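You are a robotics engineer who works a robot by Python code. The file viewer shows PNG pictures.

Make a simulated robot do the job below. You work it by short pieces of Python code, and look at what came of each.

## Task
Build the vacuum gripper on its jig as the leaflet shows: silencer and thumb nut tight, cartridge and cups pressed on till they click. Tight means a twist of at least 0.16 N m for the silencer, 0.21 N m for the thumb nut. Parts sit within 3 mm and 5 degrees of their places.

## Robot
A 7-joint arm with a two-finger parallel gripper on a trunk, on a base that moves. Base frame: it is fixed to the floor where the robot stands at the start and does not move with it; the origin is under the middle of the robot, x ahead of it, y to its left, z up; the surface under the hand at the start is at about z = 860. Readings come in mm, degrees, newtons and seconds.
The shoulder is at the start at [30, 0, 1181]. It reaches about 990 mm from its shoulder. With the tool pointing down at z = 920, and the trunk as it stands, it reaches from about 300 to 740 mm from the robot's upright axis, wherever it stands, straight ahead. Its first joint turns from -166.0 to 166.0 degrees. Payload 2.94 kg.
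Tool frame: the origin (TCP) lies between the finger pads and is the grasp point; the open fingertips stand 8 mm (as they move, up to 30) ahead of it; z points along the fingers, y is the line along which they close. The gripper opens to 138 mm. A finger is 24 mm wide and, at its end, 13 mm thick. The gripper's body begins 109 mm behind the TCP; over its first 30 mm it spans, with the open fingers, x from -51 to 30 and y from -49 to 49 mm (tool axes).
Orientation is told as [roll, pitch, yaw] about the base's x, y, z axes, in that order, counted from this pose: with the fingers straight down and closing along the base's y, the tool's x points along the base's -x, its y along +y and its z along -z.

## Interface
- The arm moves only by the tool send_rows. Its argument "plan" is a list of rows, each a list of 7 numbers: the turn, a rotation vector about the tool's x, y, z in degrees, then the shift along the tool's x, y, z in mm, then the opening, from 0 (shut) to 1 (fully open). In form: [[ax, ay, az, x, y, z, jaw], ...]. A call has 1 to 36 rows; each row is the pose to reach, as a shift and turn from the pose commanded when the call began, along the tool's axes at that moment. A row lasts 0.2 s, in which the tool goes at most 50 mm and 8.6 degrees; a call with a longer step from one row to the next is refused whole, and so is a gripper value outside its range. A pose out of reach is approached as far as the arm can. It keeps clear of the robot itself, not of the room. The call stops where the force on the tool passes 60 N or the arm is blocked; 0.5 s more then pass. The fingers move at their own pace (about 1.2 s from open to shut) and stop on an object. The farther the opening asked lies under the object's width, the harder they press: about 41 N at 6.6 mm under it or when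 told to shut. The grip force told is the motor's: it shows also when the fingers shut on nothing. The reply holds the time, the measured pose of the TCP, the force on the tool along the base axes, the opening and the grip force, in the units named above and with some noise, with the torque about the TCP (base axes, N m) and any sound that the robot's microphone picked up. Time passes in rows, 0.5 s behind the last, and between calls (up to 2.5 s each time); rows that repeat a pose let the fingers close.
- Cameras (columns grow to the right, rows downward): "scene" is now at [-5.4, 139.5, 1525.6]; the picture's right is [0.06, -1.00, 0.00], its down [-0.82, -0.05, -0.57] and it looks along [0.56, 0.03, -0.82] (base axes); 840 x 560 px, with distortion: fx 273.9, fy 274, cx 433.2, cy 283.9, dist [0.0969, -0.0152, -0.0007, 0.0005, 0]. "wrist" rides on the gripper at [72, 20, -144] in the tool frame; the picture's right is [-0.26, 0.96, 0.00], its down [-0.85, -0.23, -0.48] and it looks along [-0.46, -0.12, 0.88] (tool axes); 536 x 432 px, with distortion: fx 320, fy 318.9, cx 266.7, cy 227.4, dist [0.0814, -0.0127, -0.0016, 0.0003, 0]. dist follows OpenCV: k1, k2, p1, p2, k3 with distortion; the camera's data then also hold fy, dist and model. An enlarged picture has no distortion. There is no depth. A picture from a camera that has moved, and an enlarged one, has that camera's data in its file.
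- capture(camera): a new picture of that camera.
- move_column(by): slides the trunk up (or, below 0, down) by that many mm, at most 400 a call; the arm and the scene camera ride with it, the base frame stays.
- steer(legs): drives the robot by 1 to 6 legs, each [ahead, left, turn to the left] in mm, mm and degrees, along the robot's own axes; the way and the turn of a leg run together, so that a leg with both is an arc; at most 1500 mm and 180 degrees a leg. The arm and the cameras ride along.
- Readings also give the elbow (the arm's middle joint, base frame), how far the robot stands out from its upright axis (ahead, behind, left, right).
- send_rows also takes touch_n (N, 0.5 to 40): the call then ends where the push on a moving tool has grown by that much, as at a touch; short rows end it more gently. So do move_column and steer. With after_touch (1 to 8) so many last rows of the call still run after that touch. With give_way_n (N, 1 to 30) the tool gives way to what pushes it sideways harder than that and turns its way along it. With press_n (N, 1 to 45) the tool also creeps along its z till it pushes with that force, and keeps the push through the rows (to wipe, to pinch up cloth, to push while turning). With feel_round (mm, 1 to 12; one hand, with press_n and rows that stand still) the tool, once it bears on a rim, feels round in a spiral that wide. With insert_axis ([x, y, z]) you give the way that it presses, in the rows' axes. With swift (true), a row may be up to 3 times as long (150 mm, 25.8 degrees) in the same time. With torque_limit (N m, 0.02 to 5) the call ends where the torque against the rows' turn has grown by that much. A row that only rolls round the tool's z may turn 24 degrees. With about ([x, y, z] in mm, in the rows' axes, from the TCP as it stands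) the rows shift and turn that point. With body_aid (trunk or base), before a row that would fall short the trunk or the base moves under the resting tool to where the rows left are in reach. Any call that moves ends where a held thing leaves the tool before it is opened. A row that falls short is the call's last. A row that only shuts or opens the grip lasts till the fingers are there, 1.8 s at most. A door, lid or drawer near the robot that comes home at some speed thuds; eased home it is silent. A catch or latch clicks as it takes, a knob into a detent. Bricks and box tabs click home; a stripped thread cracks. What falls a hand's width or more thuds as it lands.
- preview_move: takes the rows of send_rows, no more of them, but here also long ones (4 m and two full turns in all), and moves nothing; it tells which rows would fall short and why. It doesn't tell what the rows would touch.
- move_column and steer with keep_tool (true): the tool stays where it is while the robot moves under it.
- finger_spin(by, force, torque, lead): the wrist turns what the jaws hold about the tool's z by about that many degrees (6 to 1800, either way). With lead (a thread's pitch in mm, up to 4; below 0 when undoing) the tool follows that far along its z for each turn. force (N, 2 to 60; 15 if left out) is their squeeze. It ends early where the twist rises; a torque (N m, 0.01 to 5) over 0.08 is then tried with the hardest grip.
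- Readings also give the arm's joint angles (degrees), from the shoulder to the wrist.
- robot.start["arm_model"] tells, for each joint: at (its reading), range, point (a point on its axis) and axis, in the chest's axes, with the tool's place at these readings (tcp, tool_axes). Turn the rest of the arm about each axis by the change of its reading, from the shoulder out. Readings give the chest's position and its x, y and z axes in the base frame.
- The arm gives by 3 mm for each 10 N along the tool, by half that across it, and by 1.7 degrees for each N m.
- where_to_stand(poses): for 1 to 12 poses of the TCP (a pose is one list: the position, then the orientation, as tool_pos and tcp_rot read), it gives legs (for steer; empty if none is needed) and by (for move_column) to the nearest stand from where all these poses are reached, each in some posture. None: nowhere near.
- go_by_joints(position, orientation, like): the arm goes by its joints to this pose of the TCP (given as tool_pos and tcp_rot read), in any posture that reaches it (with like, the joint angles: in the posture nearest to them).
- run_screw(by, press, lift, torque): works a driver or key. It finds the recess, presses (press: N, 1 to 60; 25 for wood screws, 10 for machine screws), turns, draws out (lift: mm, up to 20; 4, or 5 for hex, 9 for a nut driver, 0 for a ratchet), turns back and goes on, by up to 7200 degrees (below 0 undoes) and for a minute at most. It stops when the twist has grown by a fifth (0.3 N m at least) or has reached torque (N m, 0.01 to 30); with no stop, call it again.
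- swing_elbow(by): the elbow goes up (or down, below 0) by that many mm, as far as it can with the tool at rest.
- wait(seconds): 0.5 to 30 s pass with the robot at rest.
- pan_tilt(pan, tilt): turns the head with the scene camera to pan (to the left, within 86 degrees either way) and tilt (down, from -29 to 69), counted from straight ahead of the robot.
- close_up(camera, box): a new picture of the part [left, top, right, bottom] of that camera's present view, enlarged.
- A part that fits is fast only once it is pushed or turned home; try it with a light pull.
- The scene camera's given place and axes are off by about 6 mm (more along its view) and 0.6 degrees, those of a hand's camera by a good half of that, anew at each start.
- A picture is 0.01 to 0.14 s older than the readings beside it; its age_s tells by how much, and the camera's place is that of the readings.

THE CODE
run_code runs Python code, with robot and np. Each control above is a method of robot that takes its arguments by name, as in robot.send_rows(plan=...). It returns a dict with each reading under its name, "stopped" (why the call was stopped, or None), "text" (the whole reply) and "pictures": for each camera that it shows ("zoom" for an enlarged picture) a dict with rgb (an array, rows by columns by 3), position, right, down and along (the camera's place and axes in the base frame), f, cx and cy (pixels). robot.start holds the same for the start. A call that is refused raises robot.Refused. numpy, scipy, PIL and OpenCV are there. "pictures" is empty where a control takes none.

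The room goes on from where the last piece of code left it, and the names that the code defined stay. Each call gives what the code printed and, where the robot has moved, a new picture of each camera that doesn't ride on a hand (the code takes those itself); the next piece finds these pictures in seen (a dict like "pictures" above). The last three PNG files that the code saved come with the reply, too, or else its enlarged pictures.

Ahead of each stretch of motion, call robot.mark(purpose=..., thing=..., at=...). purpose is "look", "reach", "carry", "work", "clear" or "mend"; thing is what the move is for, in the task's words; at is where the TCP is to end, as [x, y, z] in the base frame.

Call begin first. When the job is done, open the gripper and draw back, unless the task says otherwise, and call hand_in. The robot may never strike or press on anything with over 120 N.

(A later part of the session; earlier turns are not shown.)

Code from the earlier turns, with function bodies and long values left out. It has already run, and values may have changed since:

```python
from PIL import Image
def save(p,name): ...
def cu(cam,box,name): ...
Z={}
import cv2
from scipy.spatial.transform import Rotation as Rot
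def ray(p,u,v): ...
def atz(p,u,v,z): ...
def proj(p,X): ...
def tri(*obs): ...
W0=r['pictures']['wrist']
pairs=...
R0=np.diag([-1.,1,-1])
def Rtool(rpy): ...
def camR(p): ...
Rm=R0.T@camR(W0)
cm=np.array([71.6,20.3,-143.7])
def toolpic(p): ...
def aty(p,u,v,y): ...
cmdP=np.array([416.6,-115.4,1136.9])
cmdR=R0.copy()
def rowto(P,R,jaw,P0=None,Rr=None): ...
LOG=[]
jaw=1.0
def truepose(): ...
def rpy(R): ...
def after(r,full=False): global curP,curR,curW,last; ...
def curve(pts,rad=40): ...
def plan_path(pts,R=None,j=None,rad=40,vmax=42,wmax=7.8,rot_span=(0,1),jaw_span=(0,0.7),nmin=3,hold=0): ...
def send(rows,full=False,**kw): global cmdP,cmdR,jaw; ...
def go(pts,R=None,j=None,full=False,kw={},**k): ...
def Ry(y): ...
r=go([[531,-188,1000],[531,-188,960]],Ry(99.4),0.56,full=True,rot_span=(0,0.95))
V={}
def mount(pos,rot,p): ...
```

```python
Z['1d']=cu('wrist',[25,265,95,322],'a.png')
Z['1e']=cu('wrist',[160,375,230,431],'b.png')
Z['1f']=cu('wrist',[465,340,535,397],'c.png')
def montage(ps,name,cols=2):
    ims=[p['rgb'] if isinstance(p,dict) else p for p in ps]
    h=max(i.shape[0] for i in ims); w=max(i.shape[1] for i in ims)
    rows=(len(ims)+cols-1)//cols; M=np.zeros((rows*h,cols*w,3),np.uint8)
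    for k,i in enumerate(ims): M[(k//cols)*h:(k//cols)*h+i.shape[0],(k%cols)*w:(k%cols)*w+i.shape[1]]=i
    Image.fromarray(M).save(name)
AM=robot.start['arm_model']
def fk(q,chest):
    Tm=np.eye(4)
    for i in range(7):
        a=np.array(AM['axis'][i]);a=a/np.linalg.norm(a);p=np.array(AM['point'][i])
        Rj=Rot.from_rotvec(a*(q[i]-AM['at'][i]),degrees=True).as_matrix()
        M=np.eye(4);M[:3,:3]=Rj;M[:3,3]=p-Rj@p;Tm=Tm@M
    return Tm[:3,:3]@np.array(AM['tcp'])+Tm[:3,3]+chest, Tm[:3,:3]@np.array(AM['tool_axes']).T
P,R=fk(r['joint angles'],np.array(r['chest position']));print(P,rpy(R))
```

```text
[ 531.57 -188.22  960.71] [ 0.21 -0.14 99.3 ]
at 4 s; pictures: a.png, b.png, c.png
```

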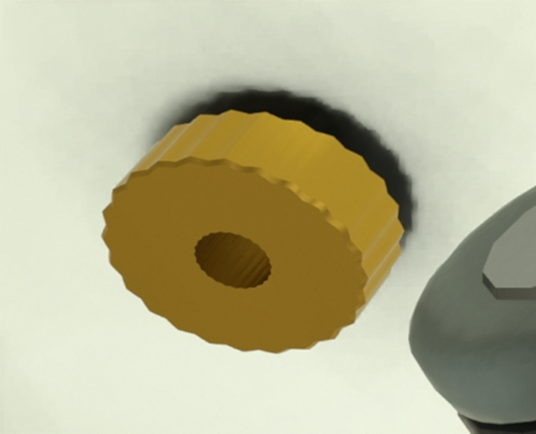

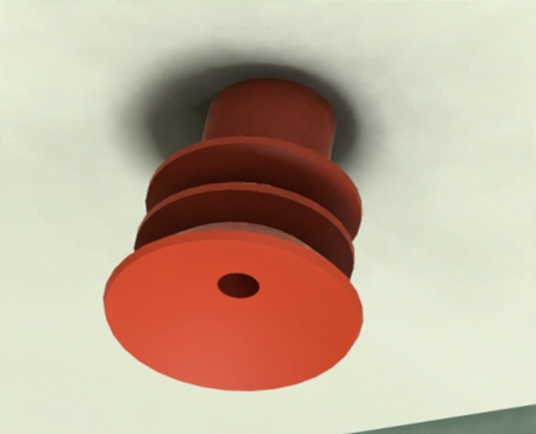

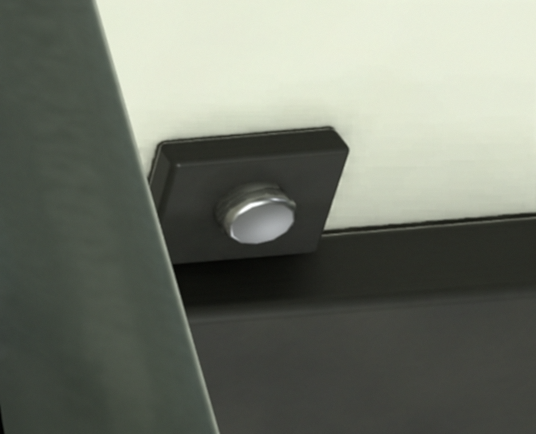

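```python
Z['1g']=cu('wrist',[135,192,235,272],'a.png')
Z['1h']=cu('wrist',[305,152,405,232],'b.png')
Z['1i']=cu('wrist',[355,305,445,378],'c.png')
```

```text
at 4 s; pictures: a.png, b.png, c.png
```

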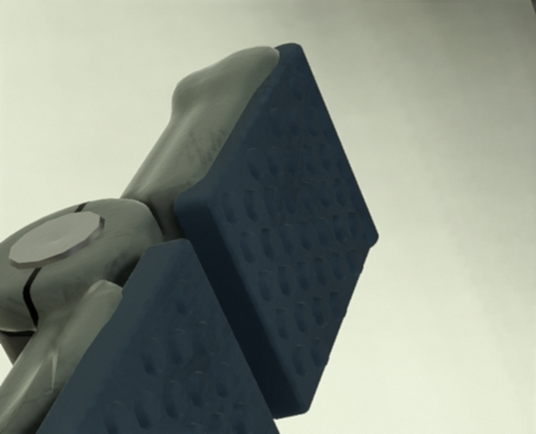

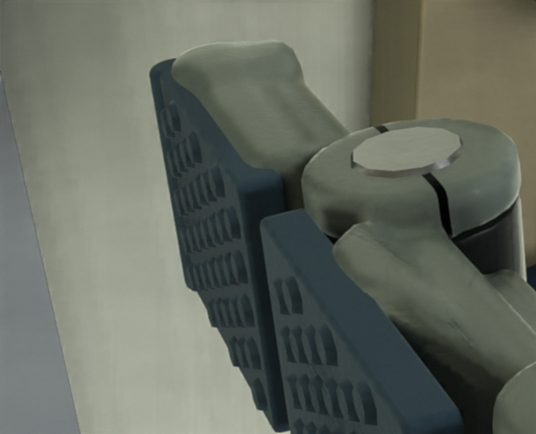

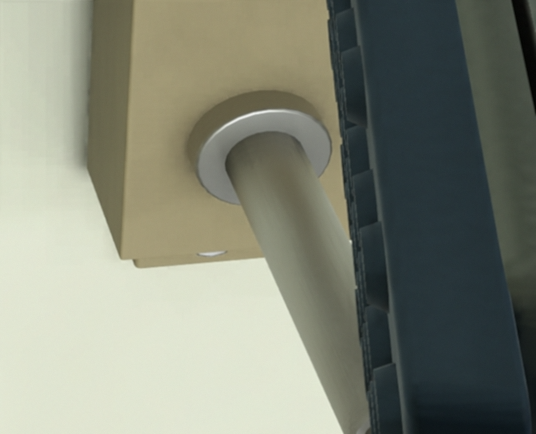

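```python
from scipy.optimize import least_squares
def nrm(p,u,v):
    o,d=ray(p,u,v); x=camR(p).T@d; return x/np.linalg.norm(x)
def ortho(M):
    U,_,Vt=np.linalg.svd(M); return U@Vt
VW={}  # view -> dict
def addview(k,p,r=None):
    VW[k]=dict(C=np.array(p['position'],float),R=ortho(camR(p)))
    if r is not None:
        VW[k].update(P=np.array(r['tool_pos'],float),RT=Rtool(r['tcp_rot']),q=r['joint angles'],chest=np.array(r['chest position']))
addview('S',Z['body']); addview(0,W0,robot.start); addview(1,V[1],last)
OB=[]
def ob(name,view,p,u,v,s=1.0): OB.append((name,view,nrm(p,u,v),s/p['f']))
for k,v in pairs.items():
    s=2 if k in('col1','col2','boltL','boltR') else 1
    ob(k,'S',*v[0],s); ob(k,0,*v[1],s)
ob('nut','S',Z['cupR'],660,184);ob('nut',0,Z['w_nut'],273,242);ob('nut',1,Z['1d'],233,260,2)
ob('cupRh','S',Z['cupR'],182,340);ob('cupRh',0,Z['w_cup'],297,224);ob('cupRh',1,Z['1e'],238.5,285.5,2)
ob('jigBoltR','S',Z['jig'],752,281);ob('jigBoltR',1,Z['1f'],262,221,4)
ob('jigFR','S',Z['jig'],718,175,1.5);ob('jigFR',0,Z['w_jig'],167,90,4)
ob('jigTabFR','S',Z['jig'],774,259,1.5);ob('jigTabFR',1,Z['1f'],175,165,4)
ob('jigTabNR','S',Z['jig'],776,311,1.5);ob('jigTabNR',1,Z['1f'],350,150,4)
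for n,p,u,v in [('sil','1a',251.5,63),('pinB','1a',208.5,226),('stemR','1a',327,330.5),('stud','1b',182.5,76),('stemL','1b',231,209.5),('pinS','1b',194,297),('blue','1b',270.5,348.5),('c_farL','1b',192,417),('c_nearL','1b',378,377),('boltR','1c',224,97),('silTop','1c',331,341),('rackNR','1c',347,154),('rackFL','1i',121,259),('col1','1i',264,158)]:
    ob(n,1,Z[p],u,v,2 if n in('col1','boltR','silTop') else 1)
SAMEZ=[['c_farL','c_farR','c_nearL','c_nearR','blue','pinS','stemL','stemR','pinB','sil'],['b_nearL','b_nearR'],['rackNL','rackFL','rackNR'],['boltL','boltR'],['stem1top','stem2top'],['col1','col2']]
FING=[]  # (ray L, ray R, gap, side)
FING+=[(nrm(Z['w_fL'],296,55),nrm(Z['w_fR'],116,82),138.2,1),(nrm(Z['w_fL'],377,208),nrm(Z['w_fR'],127,274),138.2,-1),
       (nrm(Z['1g'],301,44),nrm(Z['1h'],149,66),78.0,1),(nrm(Z['1g'],380,238),nrm(Z['1h'],186,286),78.0,-1)]
cm0=np.array([72.,20,-144])
EXTRA=[]
def BA(mode='cam',sp=0.7,sr=0.1,verbose=True,fing=True):
    names=sorted(set(o[0] for o in OB)); views=[k for k in VW if not str(k).startswith('S')]
    ni={n:i for i,n in enumerate(names)}; vi={k:i for i,k in enumerate(views)}
    def cams(x):
        out={}
        dR=Rot.from_rotvec(x[6:9],degrees=True).as_matrix()
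        for k,w in VW.items():
            if str(k).startswith('S'):
                out[k]=(w['C']+w['R']@x[3:6],w['R']@Rot.from_rotvec(x[0:3],degrees=True).as_matrix()); continue
            e=x[12+6*vi[k]:18+6*vi[k]]
            if mode=='cam': RT=w['R']@ortho(Rm).T; P=w['C']-RT@cm0
            elif mode=='read': RT=w['RT'];P=w['P']
            elif mode=='fk': P,RT=fk(w['q'],w['chest']);RT=ortho(RT)
            RT=Rot.from_rotvec(e[:3],degrees=True).as_matrix()@RT; P=P+e[3:]
            out[k]=(P+RT@(cm0+x[9:12]),RT@dR@ortho(Rm))
        return out
    off=12+6*len(views)
    x0=np.zeros(off+3*len(names)); c=cams(x0)
    for n in names:
        os_=[o for o in OB if o[0]==n]; A=np.zeros((3,3));b=np.zeros(3)
        for o in os_:
            d=c[o[1]][1]@o[2];M=np.eye(3)-np.outer(d,d);A+=M;b+=M@c[o[1]][0]
        A[2,2]+=1e-4;b[2]+=1e-4*880
        x0[off+3*ni[n]:off+3*ni[n]+3]=np.linalg.solve(A,b)
    def res(x,split=False):
        c=cams(x);X=x[off:].reshape(-1,3);r1=[]
        for n,k,d,s in OB:
            y=c[k][1].T@(X[ni[n]]-c[k][0]);y/=np.linalg.norm(y);r1.append((y-d)/s)
        r2=[x[0:3]/0.5,x[3:6]/5,x[6:9]/0.3,x[9:12]/2.5]
        for k in views:
            e=x[12+6*vi[k]:18+6*vi[k]]; r2+=[e[:3]/sr,e[3:]/sp]
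        for g in SAMEZ:
            z=np.array([X[ni[n]][2] for n in g if n in ni]); r2.append((z-z.mean())/0.1)
        for f in EXTRA: r2.append(np.atleast_1d(f({n:X[ni[n]] for n in names})))
        ff=[]
        if fing:
            dR=Rot.from_rotvec(x[6:9],degrees=True).as_matrix()@ortho(Rm);o=cm0+x[9:12]
            for a,b,g,sd in FING:
                da=dR@a;db=dR@b;A=o+da*(-g/2-o[1])/da[1];Bq=o+db*(g/2-o[1])/db[1]; ff.append((A,Bq))
                r2.append((A-Bq)[[0,2]]/np.array([1.5,3]))
            for i in range(0,len(ff),2): r2.append([(ff[i][0][0]+ff[i+1][0][0])/2/1.5])
        if split: return r1,ff,c,{n:X[ni[n]] for n in names}
        return np.concatenate([np.ravel(r1)]+[np.ravel(a) for a in r2])
    s=least_squares(res,x0,loss='soft_l1',f_scale=2)
    r1,ff,c,X=res(s.x,True)
    sd=np.sqrt(np.diag(np.linalg.pinv(s.jac.T@s.jac)))
    print(mode,'cost',s.cost,'scene',s.x[:6],'wrist',s.x[6:12],'sd',sd[6:12])
    if verbose:
        for k in views: print('  view',k,s.x[12+6*vi[k]:18+6*vi[k]])
        print('  bad',[(o[0],o[1],round(float(np.linalg.norm(e)),1)) for o,e in zip(OB,r1) if np.linalg.norm(e)>2])
        for a in ff: print('  fing',*a)
    return dict(x=s.x,cams=c,X=X)
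for m in('cam','read','fk'):
    for f in (False,True):
        S=BA(m,fing=f)
        print({k:S['X'][k] for k in('stud','blue','b_nearL','nut')})
```

```text
cam cost 11.846061291635408 scene [-0.41  0.05  0.42  3.05 -3.87 -2.83] wrist [ 0.14 -0.1  -0.05 -3.06 -0.25  1.1 ] sd [0.11 0.11 0.24 1.13 0.95 2.38]
  view 0 [ 0.   -0.    0.02  0.06 -0.08  0.15]
  view 1 [ 0.   -0.02 -0.02 -0.09  0.14 -0.23]
  bad []
{'stud': array([ 531.24, -189.01,  915.68]), 'blue': array([ 516.6 , -102.92,  893.01]), 'b_nearL': array([488.36, -90.41, 866.8 ]), 'nut': array([726.73, -86.3 , 879.32])}
cam cost 12.66801365662233 scene [-0.4   0.02  0.35  3.25 -2.94 -3.81] wrist [ 0.15 -0.11 -0.14 -2.56 -0.29  1.17] sd [0.11 0.11 0.19 0.84 0.44 2.39]
  view 0 [-0.   -0.01  0.01  0.1  -0.21  0.25]
  view 1 [-0.   -0.01 -0.02 -0.11  0.28 -0.35]
  bad []
  fing [ 11.22 -69.1    1.87] [10.96 69.1   1.96]
  fing [-12.46 -69.1    1.58] [-13.47  69.1    2.57]
  fing [ 11.38 -39.    19.84] [11.94 39.   18.41]
  fing [-12.11 -39.    19.49] [-12.52  39.    19.85]
{'stud': array([ 531.28, -189.2 ,  915.19]), 'blue': array([ 516.49, -103.  ,  892.49]), 'b_nearL': array([488.19, -90.51, 866.24]), 'nut': array([726.91, -86.07, 878.83])}
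read cost 11.193130121082893 scene [-0.44 -0.02  0.45  3.7  -2.6  -4.86] wrist [ 0.08 -0.05 -0.02 -2.32  0.43  1.3 ] sd [0.11 0.11 0.24 1.11 0.95 2.42]
  view 0 [-0.01 -0.01 -0.02  0.07 -0.02 -0.01]
  view 1 [-0.01 -0.    0.02 -0.07  0.09 -0.09]
  bad []
{'stud': array([ 528.88, -189.03,  915.79]), 'blue': array([ 514.32, -102.92,  893.1 ]), 'b_nearL': array([486.1 , -90.37, 866.86]), 'nut': array([724.52, -86.2 , 879.31])}
read cost 12.224900991297039 scene [-0.43 -0.11  0.3   5.3  -1.96 -5.31] wrist [ 0.09 -0.05 -0.2  -2.21 -0.53  1.3 ] sd [0.11 0.11 0.2  0.83 0.44 2.42]
  view 0 [ 0.   -0.01 -0.02  0.3   0.24 -0.  ]
  view 1 [-0.01 -0.01  0.02 -0.28 -0.14 -0.1 ]
  bad []
  fing [ 11.63 -69.1    2.13] [11.47 69.1   2.12]
  fing [-12.07 -69.1    1.9 ] [-12.92  69.1    2.68]
  fing [ 11.82 -39.    20.1 ] [12.47 39.   18.55]
  fing [-11.71 -39.    19.84] [-11.88  39.    19.79]
{'stud': array([ 529.42, -189.15,  915.75]), 'blue': array([ 514.59, -103.06,  893.07]), 'b_nearL': array([486.33, -90.6 , 866.82]), 'nut': array([724.79, -85.69, 879.32])}
fk cost 11.584835708559787 scene [-0.45  0.02  0.48  2.32 -4.03 -4.04] wrist [ 0.07 -0.1  -0.07 -3.08 -0.28  1.35] sd [0.11 0.11 0.24 1.13 0.95 2.43]
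  view 0 [-0.   -0.01 -0.02  0.06 -0.09  0.06]
  view 1 [-0.01 -0.01  0.03 -0.09  0.13 -0.16]
  bad []
{'stud': array([ 530.06, -188.09,  915.9 ]), 'blue': array([ 515.55, -101.96,  893.22]), 'b_nearL': array([487.33, -89.4 , 866.99]), 'nut': array([725.76, -85.44, 879.37])}
fk cost 12.393668941537676 scene [-0.44 -0.03  0.4   2.73 -3.04 -5.12] wrist [ 0.08 -0.11 -0.18 -2.54 -0.55  1.41] sd [0.11 0.11 0.19 0.84 0.44 2.44]
  view 0 [-0.01 -0.03 -0.03  0.19 -0.13  0.17]
  view 1 [-0.02 -0.    0.03 -0.19  0.19 -0.28]
  bad []
  fing [ 11.2  -69.1    2.17] [10.95 69.1   2.23]
  fing [-12.49 -69.1    1.9 ] [-13.47  69.1    2.8 ]
  fing [ 11.36 -39.    20.12] [11.92 39.   18.74]
  fing [-12.14 -39.    19.81] [-12.5   39.    20.04]
{'stud': array([ 530.23, -188.35,  915.38]), 'blue': array([ 515.54, -102.1 ,  892.68]), 'b_nearL': array([487.25, -89.57, 866.41]), 'nut': array([726.06, -85.19, 878.87])}
at 4 s; pictures: none, as the robot has not moved
```

```python
EXTRA=[lambda X:(X['b_nearL'][2]-861)/0.3]
S=BA('read')
X=S['X']
for k in X: print(k,X[k])
def calib():
    global cmC,RmC
    cmC=cm0+S['x'][9:12]; RmC=Rot.from_rotvec(S['x'][6:9],degrees=True).as_matrix()@ortho(Rm)
calib()
def withcam(p,C,R):
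    q=dict(p);q['position']=np.array(C);q['right'],q['down'],q['along']=R.T;return q
def cv(p,k): return withcam(p,*S['cams'][k])
def ct(p): return withcam(p,cmC,RmC)
def cw(p,r=None):
    r=last if r is None else r; RT=Rtool(r['tcp_rot']); return withcam(p,np.array(r['tool_pos'])+RT@cmC,RT@RmC)
def tcp_of(k):
    C,R=S['cams'][k];RT=R@RmC.T;return C-RT@cmC,RT
print(tcp_of(1)[0],rpy(tcp_of(1)[1]))
ctr=np.mean([X[k] for k in('c_farL','c_farR','c_nearL','c_nearR')],0)
ax=X['blue']-X['sil'];ax[2]=0;ax/=np.linalg.norm(ax);ay=np.array([ax[1],-ax[0],0])
print(ctr,np.degrees(np.arctan2(ax[1],ax[0])))
for k in SAMEZ[0]+['stud']: print(k,np.array([(X[k]-ctr)@ax,(X[k]-ctr)@ay,X[k][2]-ctr[2]]))
J=cv(Z['jig'],'S')
for q in [(254,230,873),(581,240,873),(250,204,893),(582.5,212,893),(95,368,873),(727,384,873),(130,160,873),(718,175,873),(96,378,861),(727,393,861)]: print(q,atz(J,*q))
```

```text
read cost 13.684549794205452 scene [-0.48 -0.14  0.31  4.58  0.39 -4.2 ] wrist [ 0.07 -0.03 -0.21 -1.94 -0.59  5.23] sd [0.11 0.11 0.2  0.82 0.44 1.62]
  view 0 [ 0.   -0.02 -0.02  0.23  0.3   0.17]
  view 1 [-0.01 -0.    0.02 -0.18 -0.22 -0.47]
  bad []
  fing [ 11.94 -69.1    6.11] [11.79 69.1   6.08]
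  fing [-11.76 -69.1    5.89] [-12.6   69.1    6.64]
  fing [ 12.13 -39.    24.08] [12.79 39.   22.49]
  fing [-11.39 -39.    23.83] [-11.54  39.    23.72]
b_nearL [486.61 -90.5  861.04]
b_nearR [ 521.72 -296.68  861.04]
blue [ 514.68 -102.9   887.92]
boltL [423.74  12.17 866.89]
boltR [ 430.48 -241.67  866.89]
c_farL [537.22 -82.09 887.93]
c_farR [ 572.37 -288.3   887.92]
c_nearL [486.42 -90.51 887.89]
c_nearR [ 521.56 -297.    887.92]
cartTop [ 427.56 -144.52  903.9 ]
col1 [424.88 -24.81 883.55]
col2 [426.02 -84.86 883.55]
cupRh [636.32  70.77 885.52]
jigBoltR [313.08  55.17 866.33]
jigFR [359.13  69.18 871.23]
jigTabFR [325.06  45.69 863.53]
jigTabNR [301.68  45.42 863.4 ]
nut [725.67 -85.44 873.98]
pinB [ 555.43 -252.94  887.92]
pinS [ 533.14 -121.02  887.93]
rackFL [444.14   0.15 879.6 ]
rackNL [404.53  -0.47 879.59]
rackNR [ 410.34 -229.69  879.6 ]
sil [ 544.12 -276.16  887.92]
silTop [ 429.46 -204.87  921.64]
stem1top [425.34 -24.83 937.77]
stem2top [426.8  -85.15 937.76]
stemL [ 521.92 -145.23  887.92]
stemR [ 536.95 -233.85  887.92]
stud [ 529.57 -189.28  910.71]
[ 530.62 -188.32  960.03] [ 0.2  -0.19 99.42]
[ 529.39 -189.48  887.92] 99.64299270985977
c_farL [104.55  25.7    0.02]
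c_farR [-104.63   25.82    0.  ]
c_nearL [104.76 -25.78  -0.02]
c_nearR [-104.69  -25.73    0.  ]
blue [87.82  0.    0.01]
pinS [66.86 15.16  0.01]
stemL [44.88  0.05 -0.  ]
stemR [-45.02   0.02   0.01]
pinB [-66.93  15.04   0.01]
sil [-87.93   0.     0.01]
stud [ 0.17  0.21 22.79]
(254, 230, 873) [321.9  259.93 873.  ]
(581, 240, 873) [324.55 125.48 873.  ]
(250, 204, 893) [323.37 259.29 893.  ]
(582.5, 212, 893) [326.92 125.56 893.  ]
(95, 368, 873) [258.46 314.16 873.  ]
(727, 384, 873) [265.22  66.65 873.  ]
(130, 160, 873) [351.85 316.65 873.  ]
(718, 175, 873) [357.88  69.17 873.  ]
(96, 378, 861) [259.15 316.27 861.  ]
(727, 393, 861) [266.44  65.46 861.  ]
at 4 s; pictures: none, as the robot has not moved
```

```python
def after(r,full=False):
    global curP,curR,curW,last
    last=r
    curW=robot.capture(camera='wrist')['pictures']['wrist']
    curR=ortho(camR(curW)@Rm.T); curP=curW['position']-curR@cm0
    LOG.append((np.array(r['tool_pos']),np.array(r['tcp_rot']),curP.copy(),curR.copy(),np.array(curW['position'])))
    if full: print(r['text'])
    else:
        print('t',r['clock'],'stop',r['stopped'],'pos',r['tool_pos'],r['tcp_rot'],'F',r['force'],'T',r['ft_torque'],'gap',r['finger_gap'],r['grasp_force'])
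        known=('clock','tool_pos','tcp_rot','force:','ft_torque','finger_gap','grasp_force','joint angles','elbow','trunk','robot x','stands','chest','head pan')
        for l in r['text'].split('\n'):
            if not l.startswith(known): print('   >',l)
    print('   cam-pose',curP,rpy(curR),'cmd',cmdP,rpy(cmdR))
def rows_abs(lst):
    return [[float(x) for x in rowto(P,R,j)] for P,R,j in lst]
rows=plan_path([[529.6,-189.2,896]],Ry(99.62),0.5,vmax=25)
rows+= [rows[-1], rows[-1][:6]+[0.0], rows[-1][:6]+[0.0]]
r=send(rows)
V[2]=curW; addview(2,curW,r); save(curW,'w.png')
```

```text
t 5.9 stop None pos [529.4, -189.4, 896.1] [0.1, -0.2, 99.5] F [1.0, 0.3, 0.4] T [0.06, 0.13, 0.0] gap 52.1 40.7
   > mean force: [0.87, -0.22, 0.18]
   > joints allow a turn about the tool's z of: [330.0, -90.0]
   cam-pose [ 531.18 -190.71  896.87] [ 0.18 -0.18 99.45] cmd [ 529.6 -189.2  896. ] [ 0.    0.   99.62]
at 6 s; pictures: scene, w.png
```

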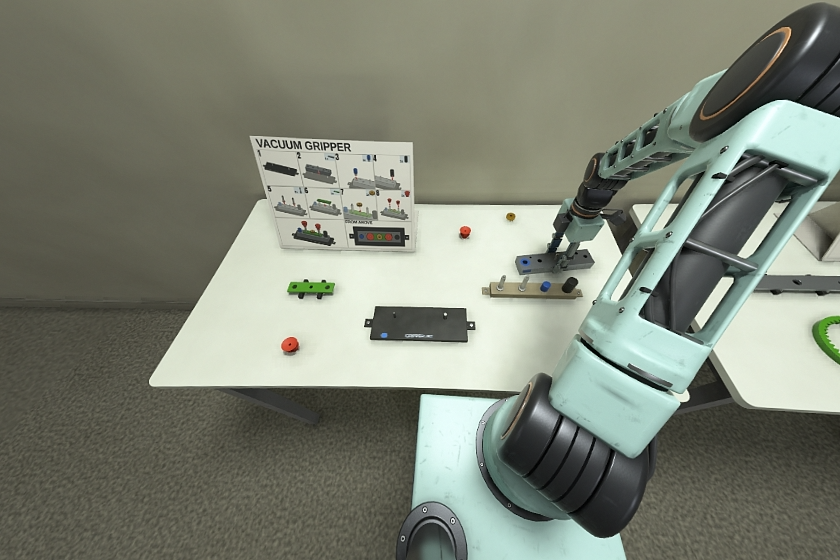

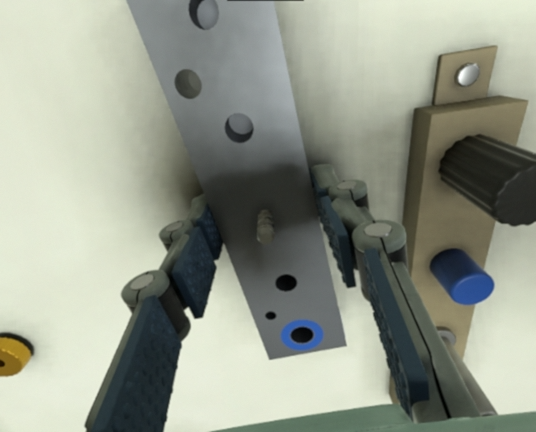

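```python
def simcam(P,R,p=None):
    p=V[2] if p is None else p
    return withcam(p,np.array(P)+R@cmC,R@RmC)
im=cv2.resize(V[2]['rgb'].copy(),None,fx=2,fy=2)
pins=[[323,259.5,893],[326,125.5,893],[323,259.5,873],[326,125.5,873]]
cands=[([375,80,1000],93),([360,130,990],92),([360,160,980],91.5),([365,175,975],91.5),([420,80,1000],93),([400,140,980],92)]
for i,(P,y) in enumerate(cands):
    c=simcam(P,Ry(y)); uv=[proj(c,q)*2 for q in pins]
    for a,b in((0,2),(1,3)):
        cv2.line(im,tuple(uv[a].astype(int)),tuple(uv[b].astype(int)),(255,0,0),3); cv2.putText(im,str(i),tuple(uv[a].astype(int)),0,0.7,(255,255,0),2)
Image.fromarray(im).save('a.png')
Z['2a']=cu('wrist',[420,35,536,135],'b.png')
Z['2b']=cu('wrist',[410,235,510,315],'c.png')
Z['2c']=robot.close_up(camera='wrist',box=[130,0,310,150])['pictures']['zoom']
Z['2d']=robot.close_up(camera='wrist',box=[230,260,360,365])['pictures']['zoom']
```

```text
at 6 s; pictures: a.png, b.png, c.png
```

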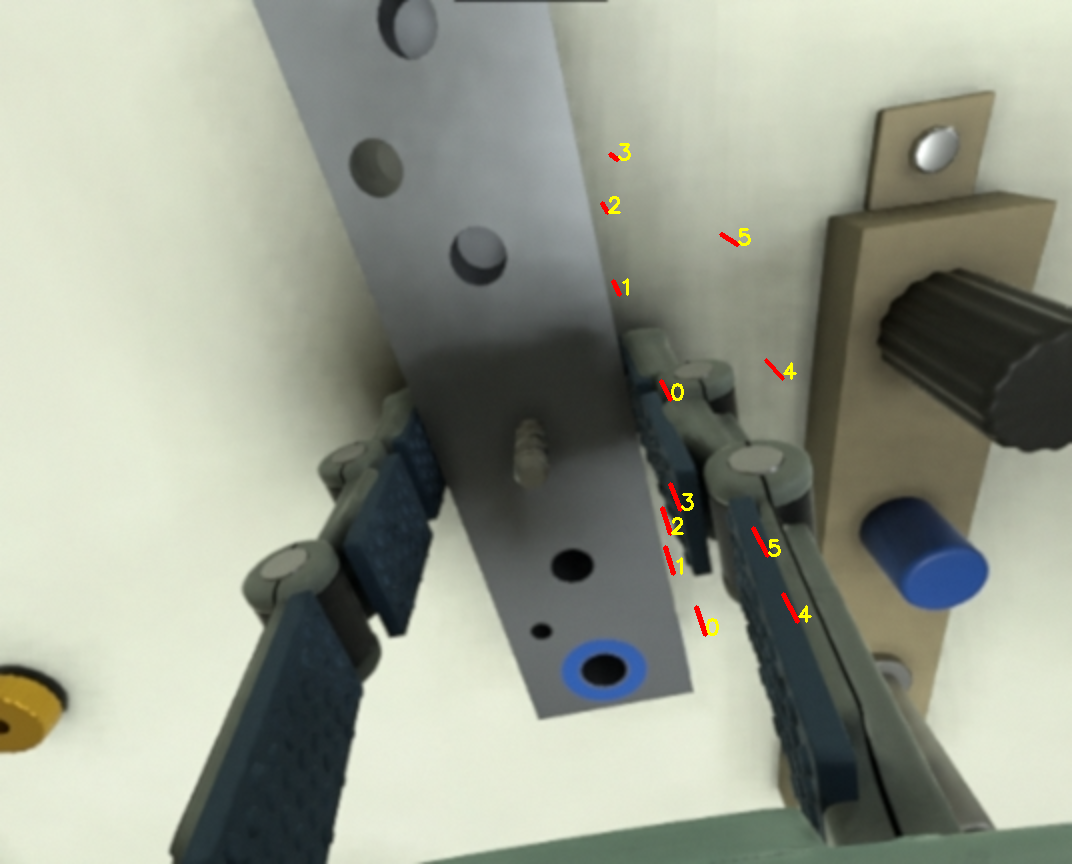

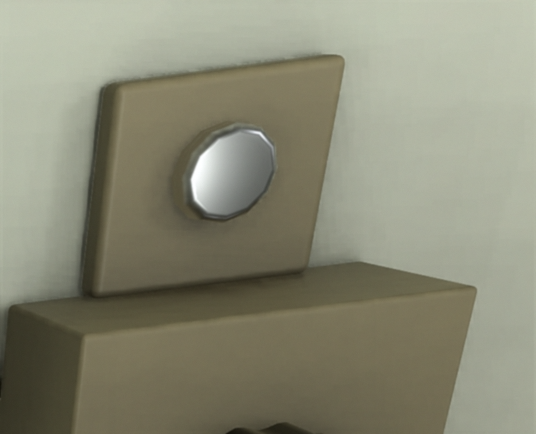

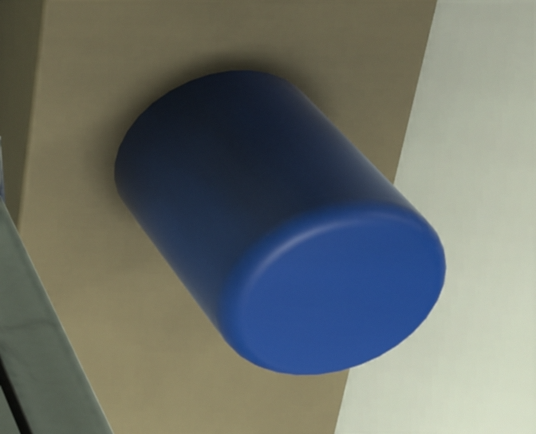

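```python
ob('boltR',2,Z['2a'],231,172,3);ob('rackNR',2,Z['2a'],477,288,2);ob('rackFR',2,Z['2a'],83,334,2);ob('rackFR',1,Z['1c'],146,181);ob('cartTop',2,Z['2b'],340,294,5)
SAMEZ[2].append('rackFR')
robot.mark(purpose='carry',thing='gripper body',at=[310,192,907])
r=go([[529.6,-189.2,1000],[361,120,988]],Ry(92),0.0,rad=55,rot_span=(0.2,1),vmax=35,hold=2)
V[3]=curW; addview(3,curW,r); save(curW,'w.png')
```

```text
t 9.7 stop None pos [360.6, 119.4, 988.4] [0.2, 0.1, 91.9] F [-0.5, 0.4, -7.7] T [0.01, 0.0, -0.03] gap 52.1 40.7
   > mean force: [-0.24, -0.04, -7.77]
   > joints allow a turn about the tool's z of: [300.0, -160.0]
   cam-pose [362.58 119.5  987.82] [ 0.2  -0.07 91.91] cmd [361. 120. 988.] [ 0.  0. 92.]
at 10 s; pictures: scene, w.png
```

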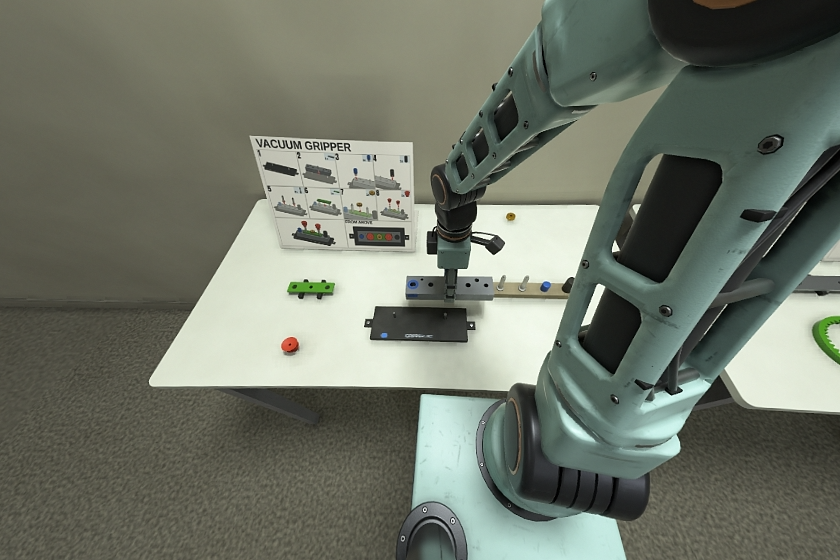

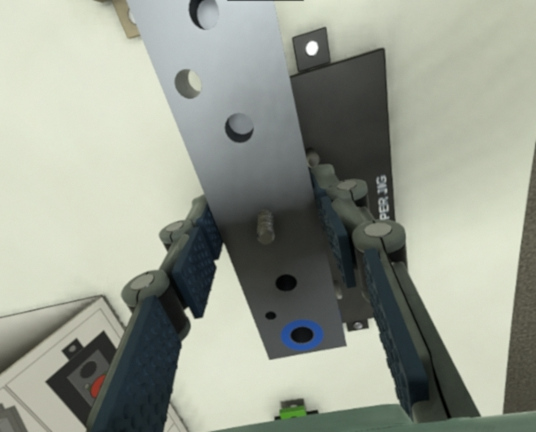

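```python
def zoom(cam,box): return robot.close_up(camera=cam,box=[float(b) for b in box])['pictures']['zoom']
def wz(u,v,w=90):
    h=w*432/536; u=np.clip(u,w/2,536-w/2); v=np.clip(v,h/2,432-h/2)
    return zoom('wrist',[u-w/2,v-h/2,u+w/2,v+h/2])
def sz(u,v,w=90):
    h=w*2/3; return zoom('scene',[u-w/2,v-h/2,u+w/2,v+h/2])
Z['3a']=wz(315,155,60);Z['3b']=wz(348,305,75);Z['3c']=wz(338,55,110);Z['3d']=wz(295,405,70)
montage([Z[k] for k in('3a','3b','3c','3d')],'a.png')
Z['3e']=wz(215,105,110);Z['3f']=wz(300,315,115);Z['3g']=wz(265,225,70);Z['3h']=wz(165,35,130)
montage([Z[k] for k in('3e','3f','3g','3h')],'b.png')
Z['3s']=sz(435,305,140);save(Z['3s'],'c.png')
```

```text
at 10 s; pictures: a.png, b.png, c.png
```

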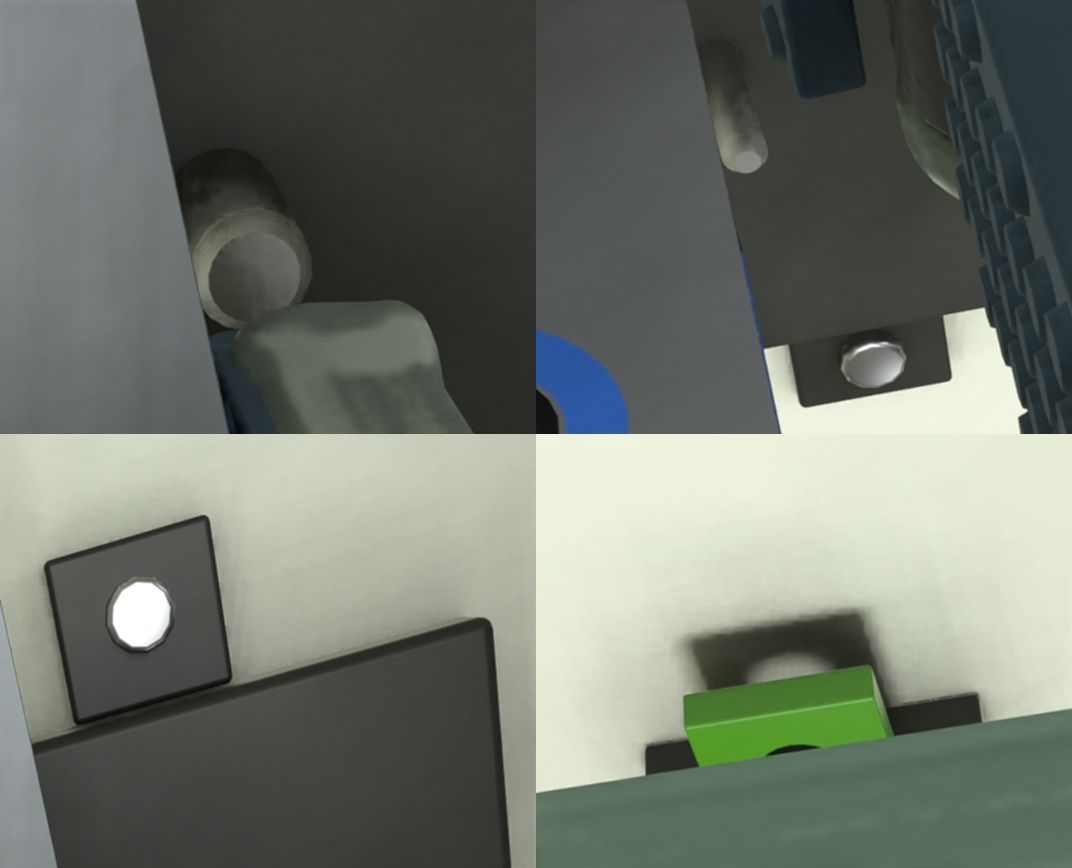

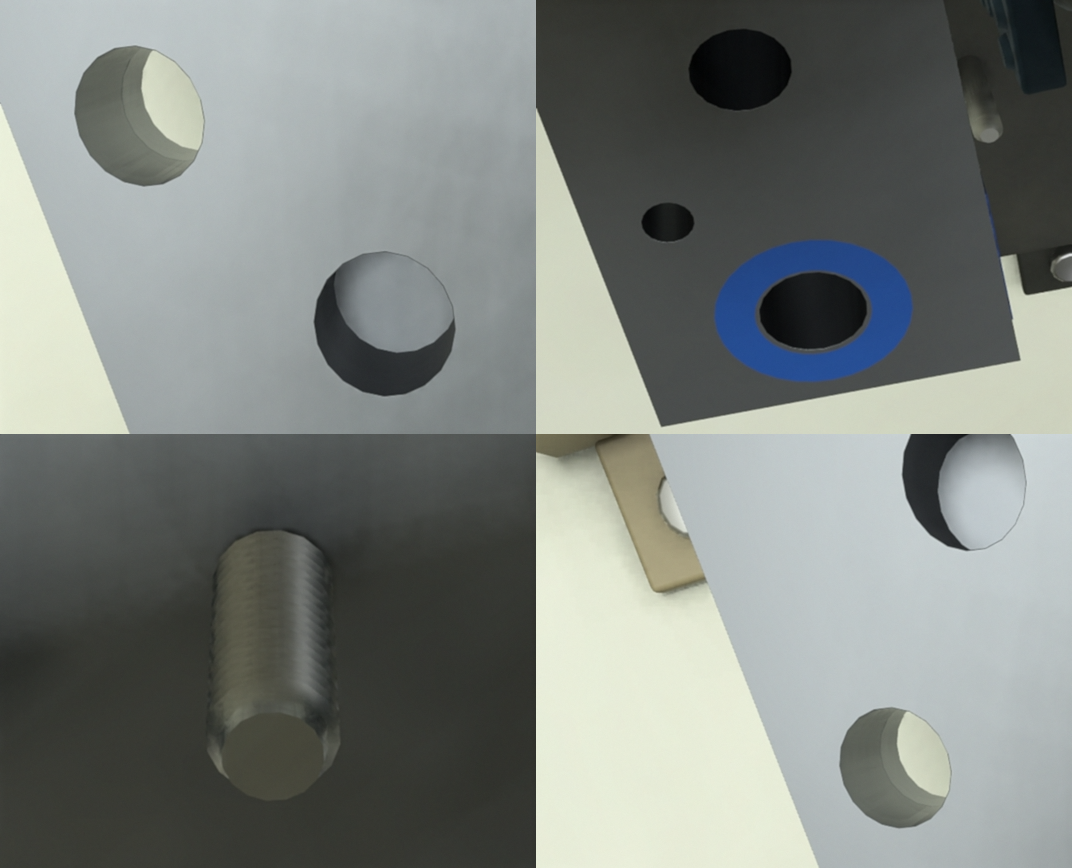

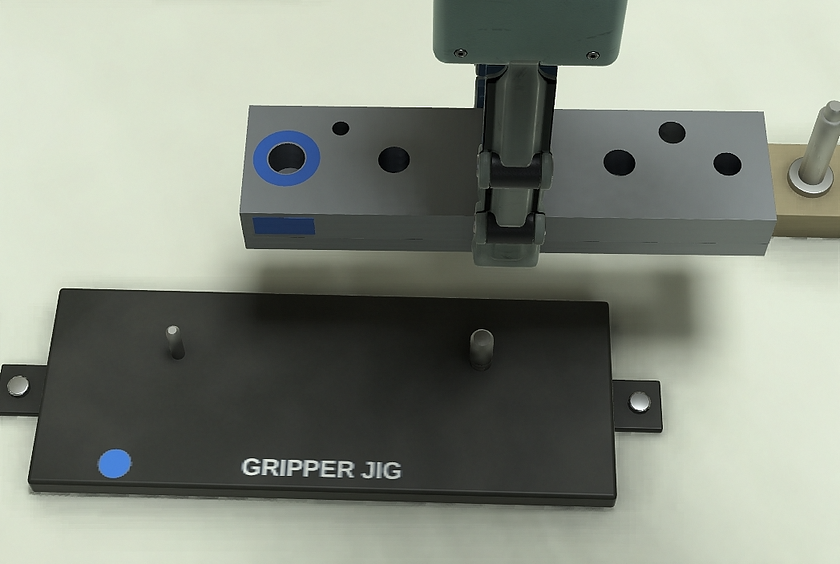

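```python
print(Z['3s']['position'],Z['3s']['along'])
addview('S3',Z['3s'])
ob('pB','S',Z['jig'],582.5,212);ob('pB',3,Z['3a'],254.5,275,3)
ob('pS','S',Z['jig'],250,204);ob('pS',3,Z['3b'],747-536,161.5,2);ob('pS','S3',Z['3s'],172.5,329.5)
ob('jigBoltL','S',Z['jig'],83.5,263);ob('jigBoltL',3,Z['3b'],874-536,364,3)
ob('jigBoltR',3,Z['3c'],141,614.5-434,2)
ob('jigTabFR',3,Z['3c'],50,567-434,3);ob('jigTabNR',3,Z['3c'],207,520-434,3)
ob('jigNR','S',Z['jig'],727,382,1.5);ob('jigNR',3,Z['3c'],490,626-434,3)
ob('gFR','S',Z['green'],710,223,1.5);ob('gFR',3,Z['3d'],686-536,728-434,3)
ob('gNR','S',Z['green'],678,340,1.5);ob('gNR',3,Z['3d'],878-536,698-434,3)
H=dict(pinB=((672,132.5),('3e',140,115.5)),stemR=((619.5,162.5),('3e',384.5,323.5)),stemL=((394,159.5),('3f',740.5-536,69.5)),pinS=((340.7,128.7),('3f',668-536,222)),blue=((286.5,158.3),('3f',813.5-536,311)),
 c_farL=((249.5,105.5),('3f',661-536,426)),c_nearL=((240,213),('3f',1020-536,360)))
for k,(s,w) in H.items():
    ob('h_'+k,'S3',Z['3s'],*s); ob('h_'+k,3,Z[w[0]],w[1],w[2])
import itertools
EXTRA.append(lambda X:[(np.linalg.norm(X['h_'+a]-X['h_'+b])-np.linalg.norm(X[a]-X[b]))/0.1 for a,b in itertools.combinations(H,2)])
def planar(X):
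    A=np.array([X['h_'+k] for k in H]);n=np.cross(X['h_c_farL']-X['h_pinB'],X['h_c_nearL']-X['h_pinB']);n/=np.linalg.norm(n);return (A-A.mean(0))@n/0.05
EXTRA.append(planar)
EXTRA.append(lambda X:(np.linalg.norm((X['pB']-X['pS'])[:2])-np.linalg.norm(X['pinB']-X['pinS']))/0.1)
SAMEZ+= [['jigBoltL','jigBoltR'],['jigNR','jigFR'],['gFR','gNR']]
for m in('cam','fk','read'):
    S=BA(m);calib();X=S['X'];P3,R3=tcp_of(3)
    print({k:X[k] for k in('pB','pS','h_pinB','h_pinS','jigNR','jigBoltR','gFR','gNR')})
    print({k:R3.T@(X['h_'+k]-P3) for k in H})
    a=X['pS']-X['pB'];b=X['h_pinS']-X['h_pinB']
    print('yaw',np.degrees(np.arctan2(a[1],a[0])),np.degrees(np.arctan2(b[1],b[0])),'shift',(X['pS']+X['pB']-X['h_pinS']-X['h_pinB'])/2, [X['h_'+k][2].round(2) for k in H])
```

```text
[  -4.8  139.6 1525.5] [ 0.56  0.03 -0.83]
cam cost 19.083109874314502 scene [-0.51 -0.07  0.35  3.14 -1.69 -4.19] wrist [ 0.15 -0.08 -0.17 -2.27 -0.35  4.77] sd [0.1  0.09 0.13 0.66 0.37 1.26]
  view 0 [ 0.02  0.    0.01 -0.05 -0.23  0.8 ]
  view 1 [ 0.01  0.02 -0.04 -0.08  0.12 -0.47]
  view 2 [ 0.01 -0.01 -0.   -0.02  0.28 -0.11]
  view 3 [-0.01 -0.04  0.02  0.16 -0.11 -0.43]
  bad []
  fing [ 11.53 -69.1    5.47] [11.3  69.1   5.63]
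  fing [-12.16 -69.1    5.21] [-13.11  69.1    6.21]
  fing [ 11.71 -39.    23.42] [12.25 39.   22.17]
  fing [-11.79 -39.    23.12] [-12.18  39.    23.51]
{'pB': array([327.97, 125.87, 894.14]), 'pS': array([324.72, 259.91, 894.  ]), 'h_pinB': array([380.03,  53.52, 979.63]), 'h_pinS': array([375.37, 187.53, 979.41]), 'jigNR': array([267.98,  67.57, 871.92]), 'jigBoltR': array([314.75,  55.57, 866.34]), 'gFR': array([420.49, 444.14, 878.38]), 'gNR': array([388.73, 443.27, 878.39])}
{'pinB': array([ 66.42, -15.07,   7.65]), 'stemR': array([44.45, -0.07,  7.79]), 'stemL': array([-45.65,   0.07,   8.04]), 'pinS': array([-67.67, -14.95,   8.02]), 'blue': array([-88.68,   0.13,   8.15]), 'c_farL': array([-105.44,  -25.76,    8.06]), 'c_nearL': array([-105.59,   26.  ,    8.34])}
yaw 91.3898674036394 91.98990819245346 shift [-51.36  72.37 -85.44] [np.float64(979.63), np.float64(979.55), np.float64(979.41), np.float64(979.41), np.float64(979.34), np.float64(979.38), np.float64(979.25)]
Traceback (most recent call last):
  File "code22", line 23, in <module>
    S=BA(m);calib();X=S['X'];P3,R3=tcp_of(3)
  File "code16", line 48, in BA
    x0=np.zeros(off+3*len(names)); c=cams(x0)
                                     ~~~~^^^^
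  File "code16", line 43, in cams
    elif mode=='fk': P,RT=fk(w['q'],w['chest']);RT=ortho(RT)
                             ~^^^^^
KeyError: 'q'
at 10 s; pictures: none, as the robot has not moved
```

```python
_after=after
def after(r,full=False):
    _after(r,full); return r
addview(3,V[3],last); VW[2].update(P=LOG[1][0],RT=Rtool(LOG[1][1]))
print(last['text']); print(camR(Z['3s']).round(4).tolist(),camR(Z['jig']).round(4).tolist())
for m in('read',):
    S=BA(m);calib();X=S['X'];P3,R3=tcp_of(3)
    print({k:X[k] for k in('pB','pS','h_pinB','h_pinS','jigNR','jigBoltR','gFR','gNR')})
    print({k:R3.T@(X['h_'+k]-P3) for k in H})
    a=X['pS']-X['pB'];b=X['h_pinS']-X['h_pinB']
    print('yaw',np.degrees(np.arctan2(a[1],a[0])),np.degrees(np.arctan2(b[1],b[0])),'shift',(X['pS']+X['pB']-X['h_pinS']-X['h_pinB'])/2)
P,R=fk(last['joint angles'],np.array(last['chest position']));print(P,rpy(R),P3,rpy(R3))
def dia(p,a,b,z): return np.linalg.norm(atz(p,*a,z)-atz(p,*b,z))
print('pinB',dia(cv(Z['3a'],3),(192,268),(312,268),892),dia(cv(Z['3a'],3),(209,275),(300,275),894),'holeB',dia(cv(Z['3e'],3),(75,115),(205,116),980))
print('pinS',dia(cv(Z['3b'],3),(722-536,155),(768-536,152),892),dia(cv(Z['3b'],3),(733-536,161),(761-536,161),894),'holeS',dia(cv(Z['3f'],3),(642-536,222),(694-536,222),980))
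print('stem hole',dia(cv(Z['3e'],3),(314,323),(455,323),980),'blue',dia(cv(Z['3f'],3),(760-536,311),(867-536,311),980))
```

```text
clock: 9.7
tool_pos: [360.6, 119.4, 988.4]
tcp_rot: [0.2, 0.1, 91.9]
force: [-0.5, 0.4, -7.7]
mean force: [-0.24, -0.04, -7.77]
ft_torque: [0.01, 0.0, -0.03]
finger_gap: 52.1
grasp_force: 40.7
joint angles: [4.2, 15.1, 26.3, 130.1, -10.8, 37.0, -61.9]
elbow: [152.5, 5.7, 1519.5]
joints allow a turn about the tool's z of: [300.0, -160.0]
trunk travel left (down, up): [-401.0, 53.0]
robot x, y, heading: [0.4, -1.2, -0.0]
stands out: [416.0, 283.0, 283.0, 283.0]
chest position: [0.3, 0.5, 1180.8]
chest axes: [[1.0, 0.0, -0.0005], [0.0, 1.0, -0.0001], [0.0005, 0.0001, 1.0]]
head pan, tilt: [3.4, 55.6]
[[0.0593, -0.8237, 0.5639], [-0.9982, -0.049, 0.0334], [0.0001, -0.5649, -0.8252]] [[0.0593, -0.8235, 0.5643], [-0.9982, -0.0489, 0.0335], [0.0, -0.5653, -0.8249]]
read cost 19.41794529974466 scene [-0.52 -0.17  0.26  4.96 -0.02 -4.77] wrist [ 0.12 -0.09 -0.28 -1.72 -0.55  5.39] sd [0.1  0.09 0.13 0.66 0.38 1.27]
  view 0 [ 0.03  0.02 -0.02  0.21  0.31  0.34]
  view 1 [-0.04  0.02  0.02 -0.02 -0.24 -0.38]
  view 2 [-0.    0.    0.   -0.28 -0.01  0.2 ]
  view 3 [ 0.06 -0.07  0.01  0.13  0.03 -0.47]
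  bad []
  fing [ 11.91 -69.1    6.1 ] [11.91 69.1   6.25]
  fing [-11.81 -69.1    5.91] [-12.44  69.1    6.7 ]
  fing [ 12.14 -39.    24.04] [12.79 39.   22.83]
  fing [-11.41 -39.    23.85] [-11.46  39.    23.8 ]
{'pB': array([325.98, 125.22, 894.14]), 'pS': array([322.55, 259.05, 893.93]), 'h_pinB': array([378.06,  53.07, 979.87]), 'h_pinS': array([373.23, 186.86, 979.45]), 'jigNR': array([266.12,  66.79, 872.18]), 'jigBoltR': array([312.9 ,  54.89, 866.31]), 'gFR': array([418.17, 443.77, 877.76]), 'gNR': array([386.41, 442.82, 877.77])}
{'pinB': array([ 66.9 , -15.13,   8.07]), 'stemR': array([44.99, -0.11,  8.18]), 'stemL': array([-44.95,   0.2 ,   8.4 ]), 'pinS': array([-66.98, -14.76,   8.4 ]), 'blue': array([-87.9 ,   0.33,   8.51]), 'c_farL': array([-104.71,  -25.49,    8.44]), 'c_nearL': array([-104.73,   26.19,    8.65])}
yaw 91.47107857051911 92.06583663504237 shift [-51.38  72.17 -85.63]
[361.02 120.31 988.24] [ 0.25 -0.08 91.9 ] [360.73 119.43 987.93] [ 0.13  0.04 91.91]
pinB 9.996591056665434 7.525048637323488 holeB 11.070301743765656
pinS 5.986702175527811 3.640394428594179 holeS 6.792293953474776
stem hole 12.751973778907677 blue 14.528280513577057
at 10 s; pictures: none, as the robot has not moved
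```

```python
r=go([[309.6,192.25,955],[309.6,192.25,935]],Ry(91.4),0.0,rad=25,vmax=25)
V[4]=curW; addview(4,curW,r); save(curW,'w.png')
Z['4a']=wz(188,84,60);save(Z['4a'],'a.png')
Z['4s']=sz(420,320,130);save(Z['4s'],'c.png'); addview('S4',Z['4s'])
def cs(p):
    R=ortho(camR(p));x=S['x'];return withcam(p,p['position']+R@x[3:6],R@Rot.from_rotvec(x[:3],degrees=True).as_matrix())
zt=r['tool_pos'][2]-8.4
for k in('pB','pS'): print(k,proj(cs(Z['4s']),[X[k][0],X[k][1],zt]))
print(proj(cw(Z['4a']),X['pB']))
```

```text
t 11.7 stop None pos [310.0, 192.5, 934.7] [0.1, 0.2, 91.5] F [-0.2, 0.4, -7.6] T [0.0, 0.0, 0.03] gap 52.1 41.0
   > joints allow a turn about the tool's z of: [290.0, -180.0]
   cam-pose [312.19 192.22 936.61] [ 0.04  0.14 91.44] cmd [309.6  192.25 935.  ] [ 0.   0.  91.4]
pB [586.14 206.13]
pS [239.91 197.29]
[403.41 145.34]
at 12 s; pictures: scene, w.png, a.png, c.png
```

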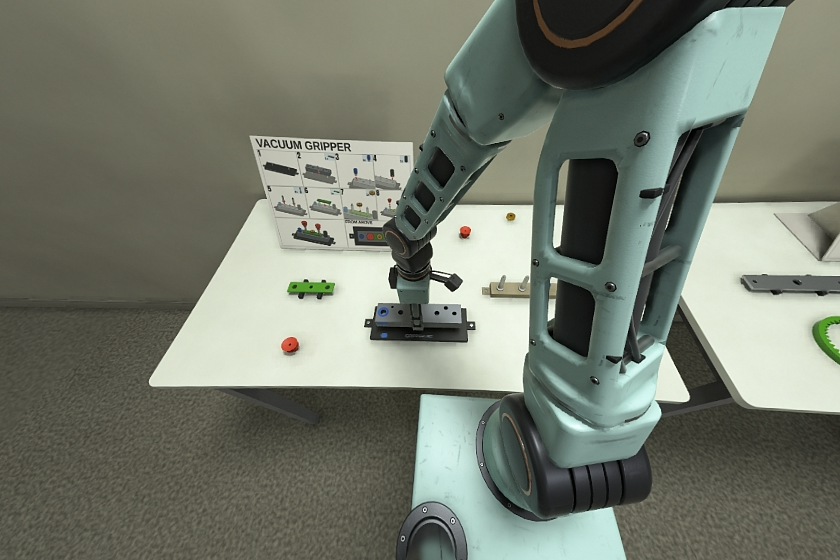

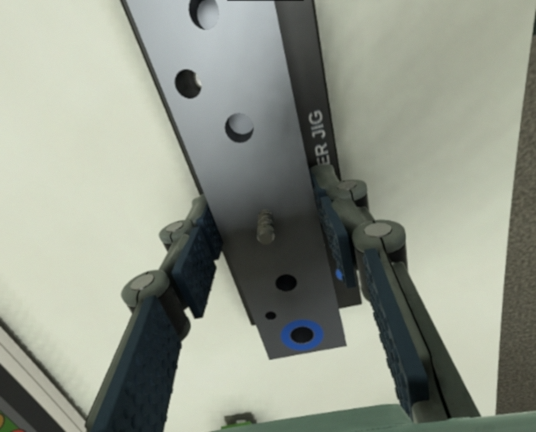

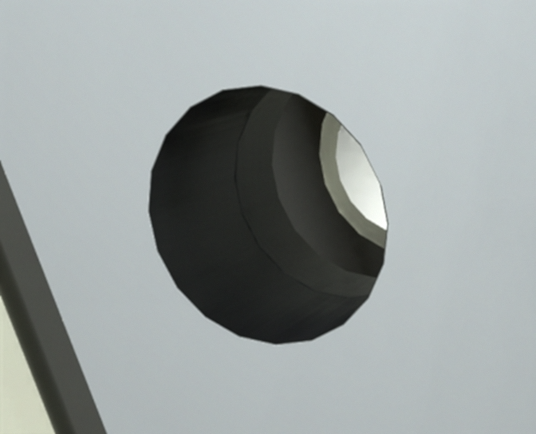

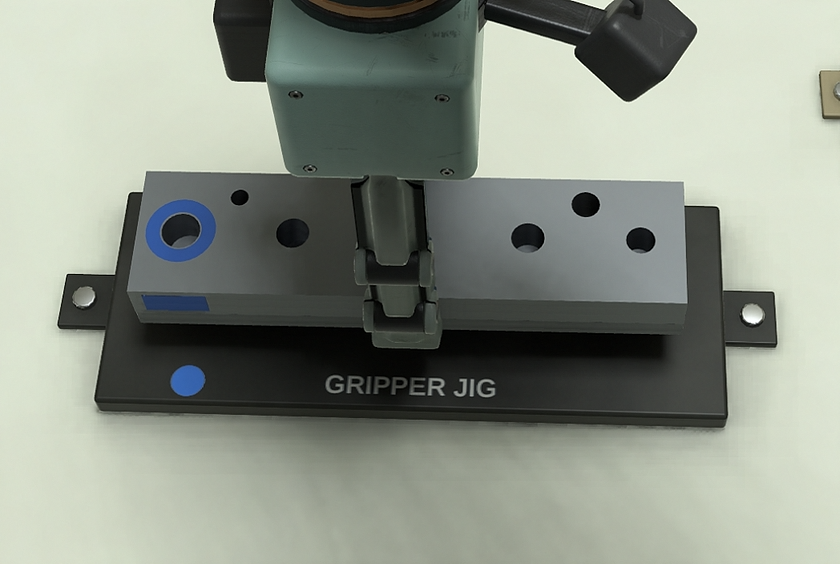

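```python
def line_rows(P,R=None,j=None,steps=None):
    R=cmdR if R is None else R; j=jaw if j is None else j
    return [float(x) for x in rowto(P,R,j)]
zs=[932,929,926,922,917,913,910,908.5,907.5,906.5,905.5,904.5,903.5,902.5]
rows=[line_rows([309.25,192.15,z],Ry(91.25)) for z in zs]
r=send(rows,touch_n=9,full=True)
V[5]=curW; addview(5,curW,r); save(curW,'w.png')
Z['5a']=wz(188,84,60);save(Z['5a'],'a.png')
Z['5s']=sz(420,320,130);save(Z['5s'],'c.png')
```

```text
clock: 14.7
tool_pos: [308.5, 191.7, 908.8]
tcp_rot: [0.1, 0.0, 91.4]
force: [0.6, 0.4, -6.3]
ft_torque: [0.05, -0.04, 0.0]
finger_gap: 52.1
grasp_force: 40.7
joint angles: [-15.7, 25.9, 20.7, 134.2, -22.9, 23.2, -35.7]
elbow: [206.1, 61.2, 1487.8]
joints allow a turn about the tool's z of: [290.0, -180.0]
trunk travel left (down, up): [-401.0, 53.0]
robot x, y, heading: [0.4, -1.2, -0.0]
stands out: [362.0, 283.0, 283.0, 283.0]
chest position: [0.2, 0.6, 1180.7]
chest axes: [[1.0, 0.0, -0.0003], [0.0, 1.0, -0.0002], [0.0003, 0.0002, 1.0]]
head pan, tilt: [3.4, 55.6]
stopped in row 13: the force on the tool changed by as much as was asked; the commanded pose now lies on the row's line, as far along as the tool got
   cam-pose [310.7  191.11 908.87] [ 0.18 -0.02 91.39] cmd [309.25 192.15 902.5 ] [ 0.    0.   91.25]
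at 15 s; pictures: scene, w.png, a.png, c.png
```

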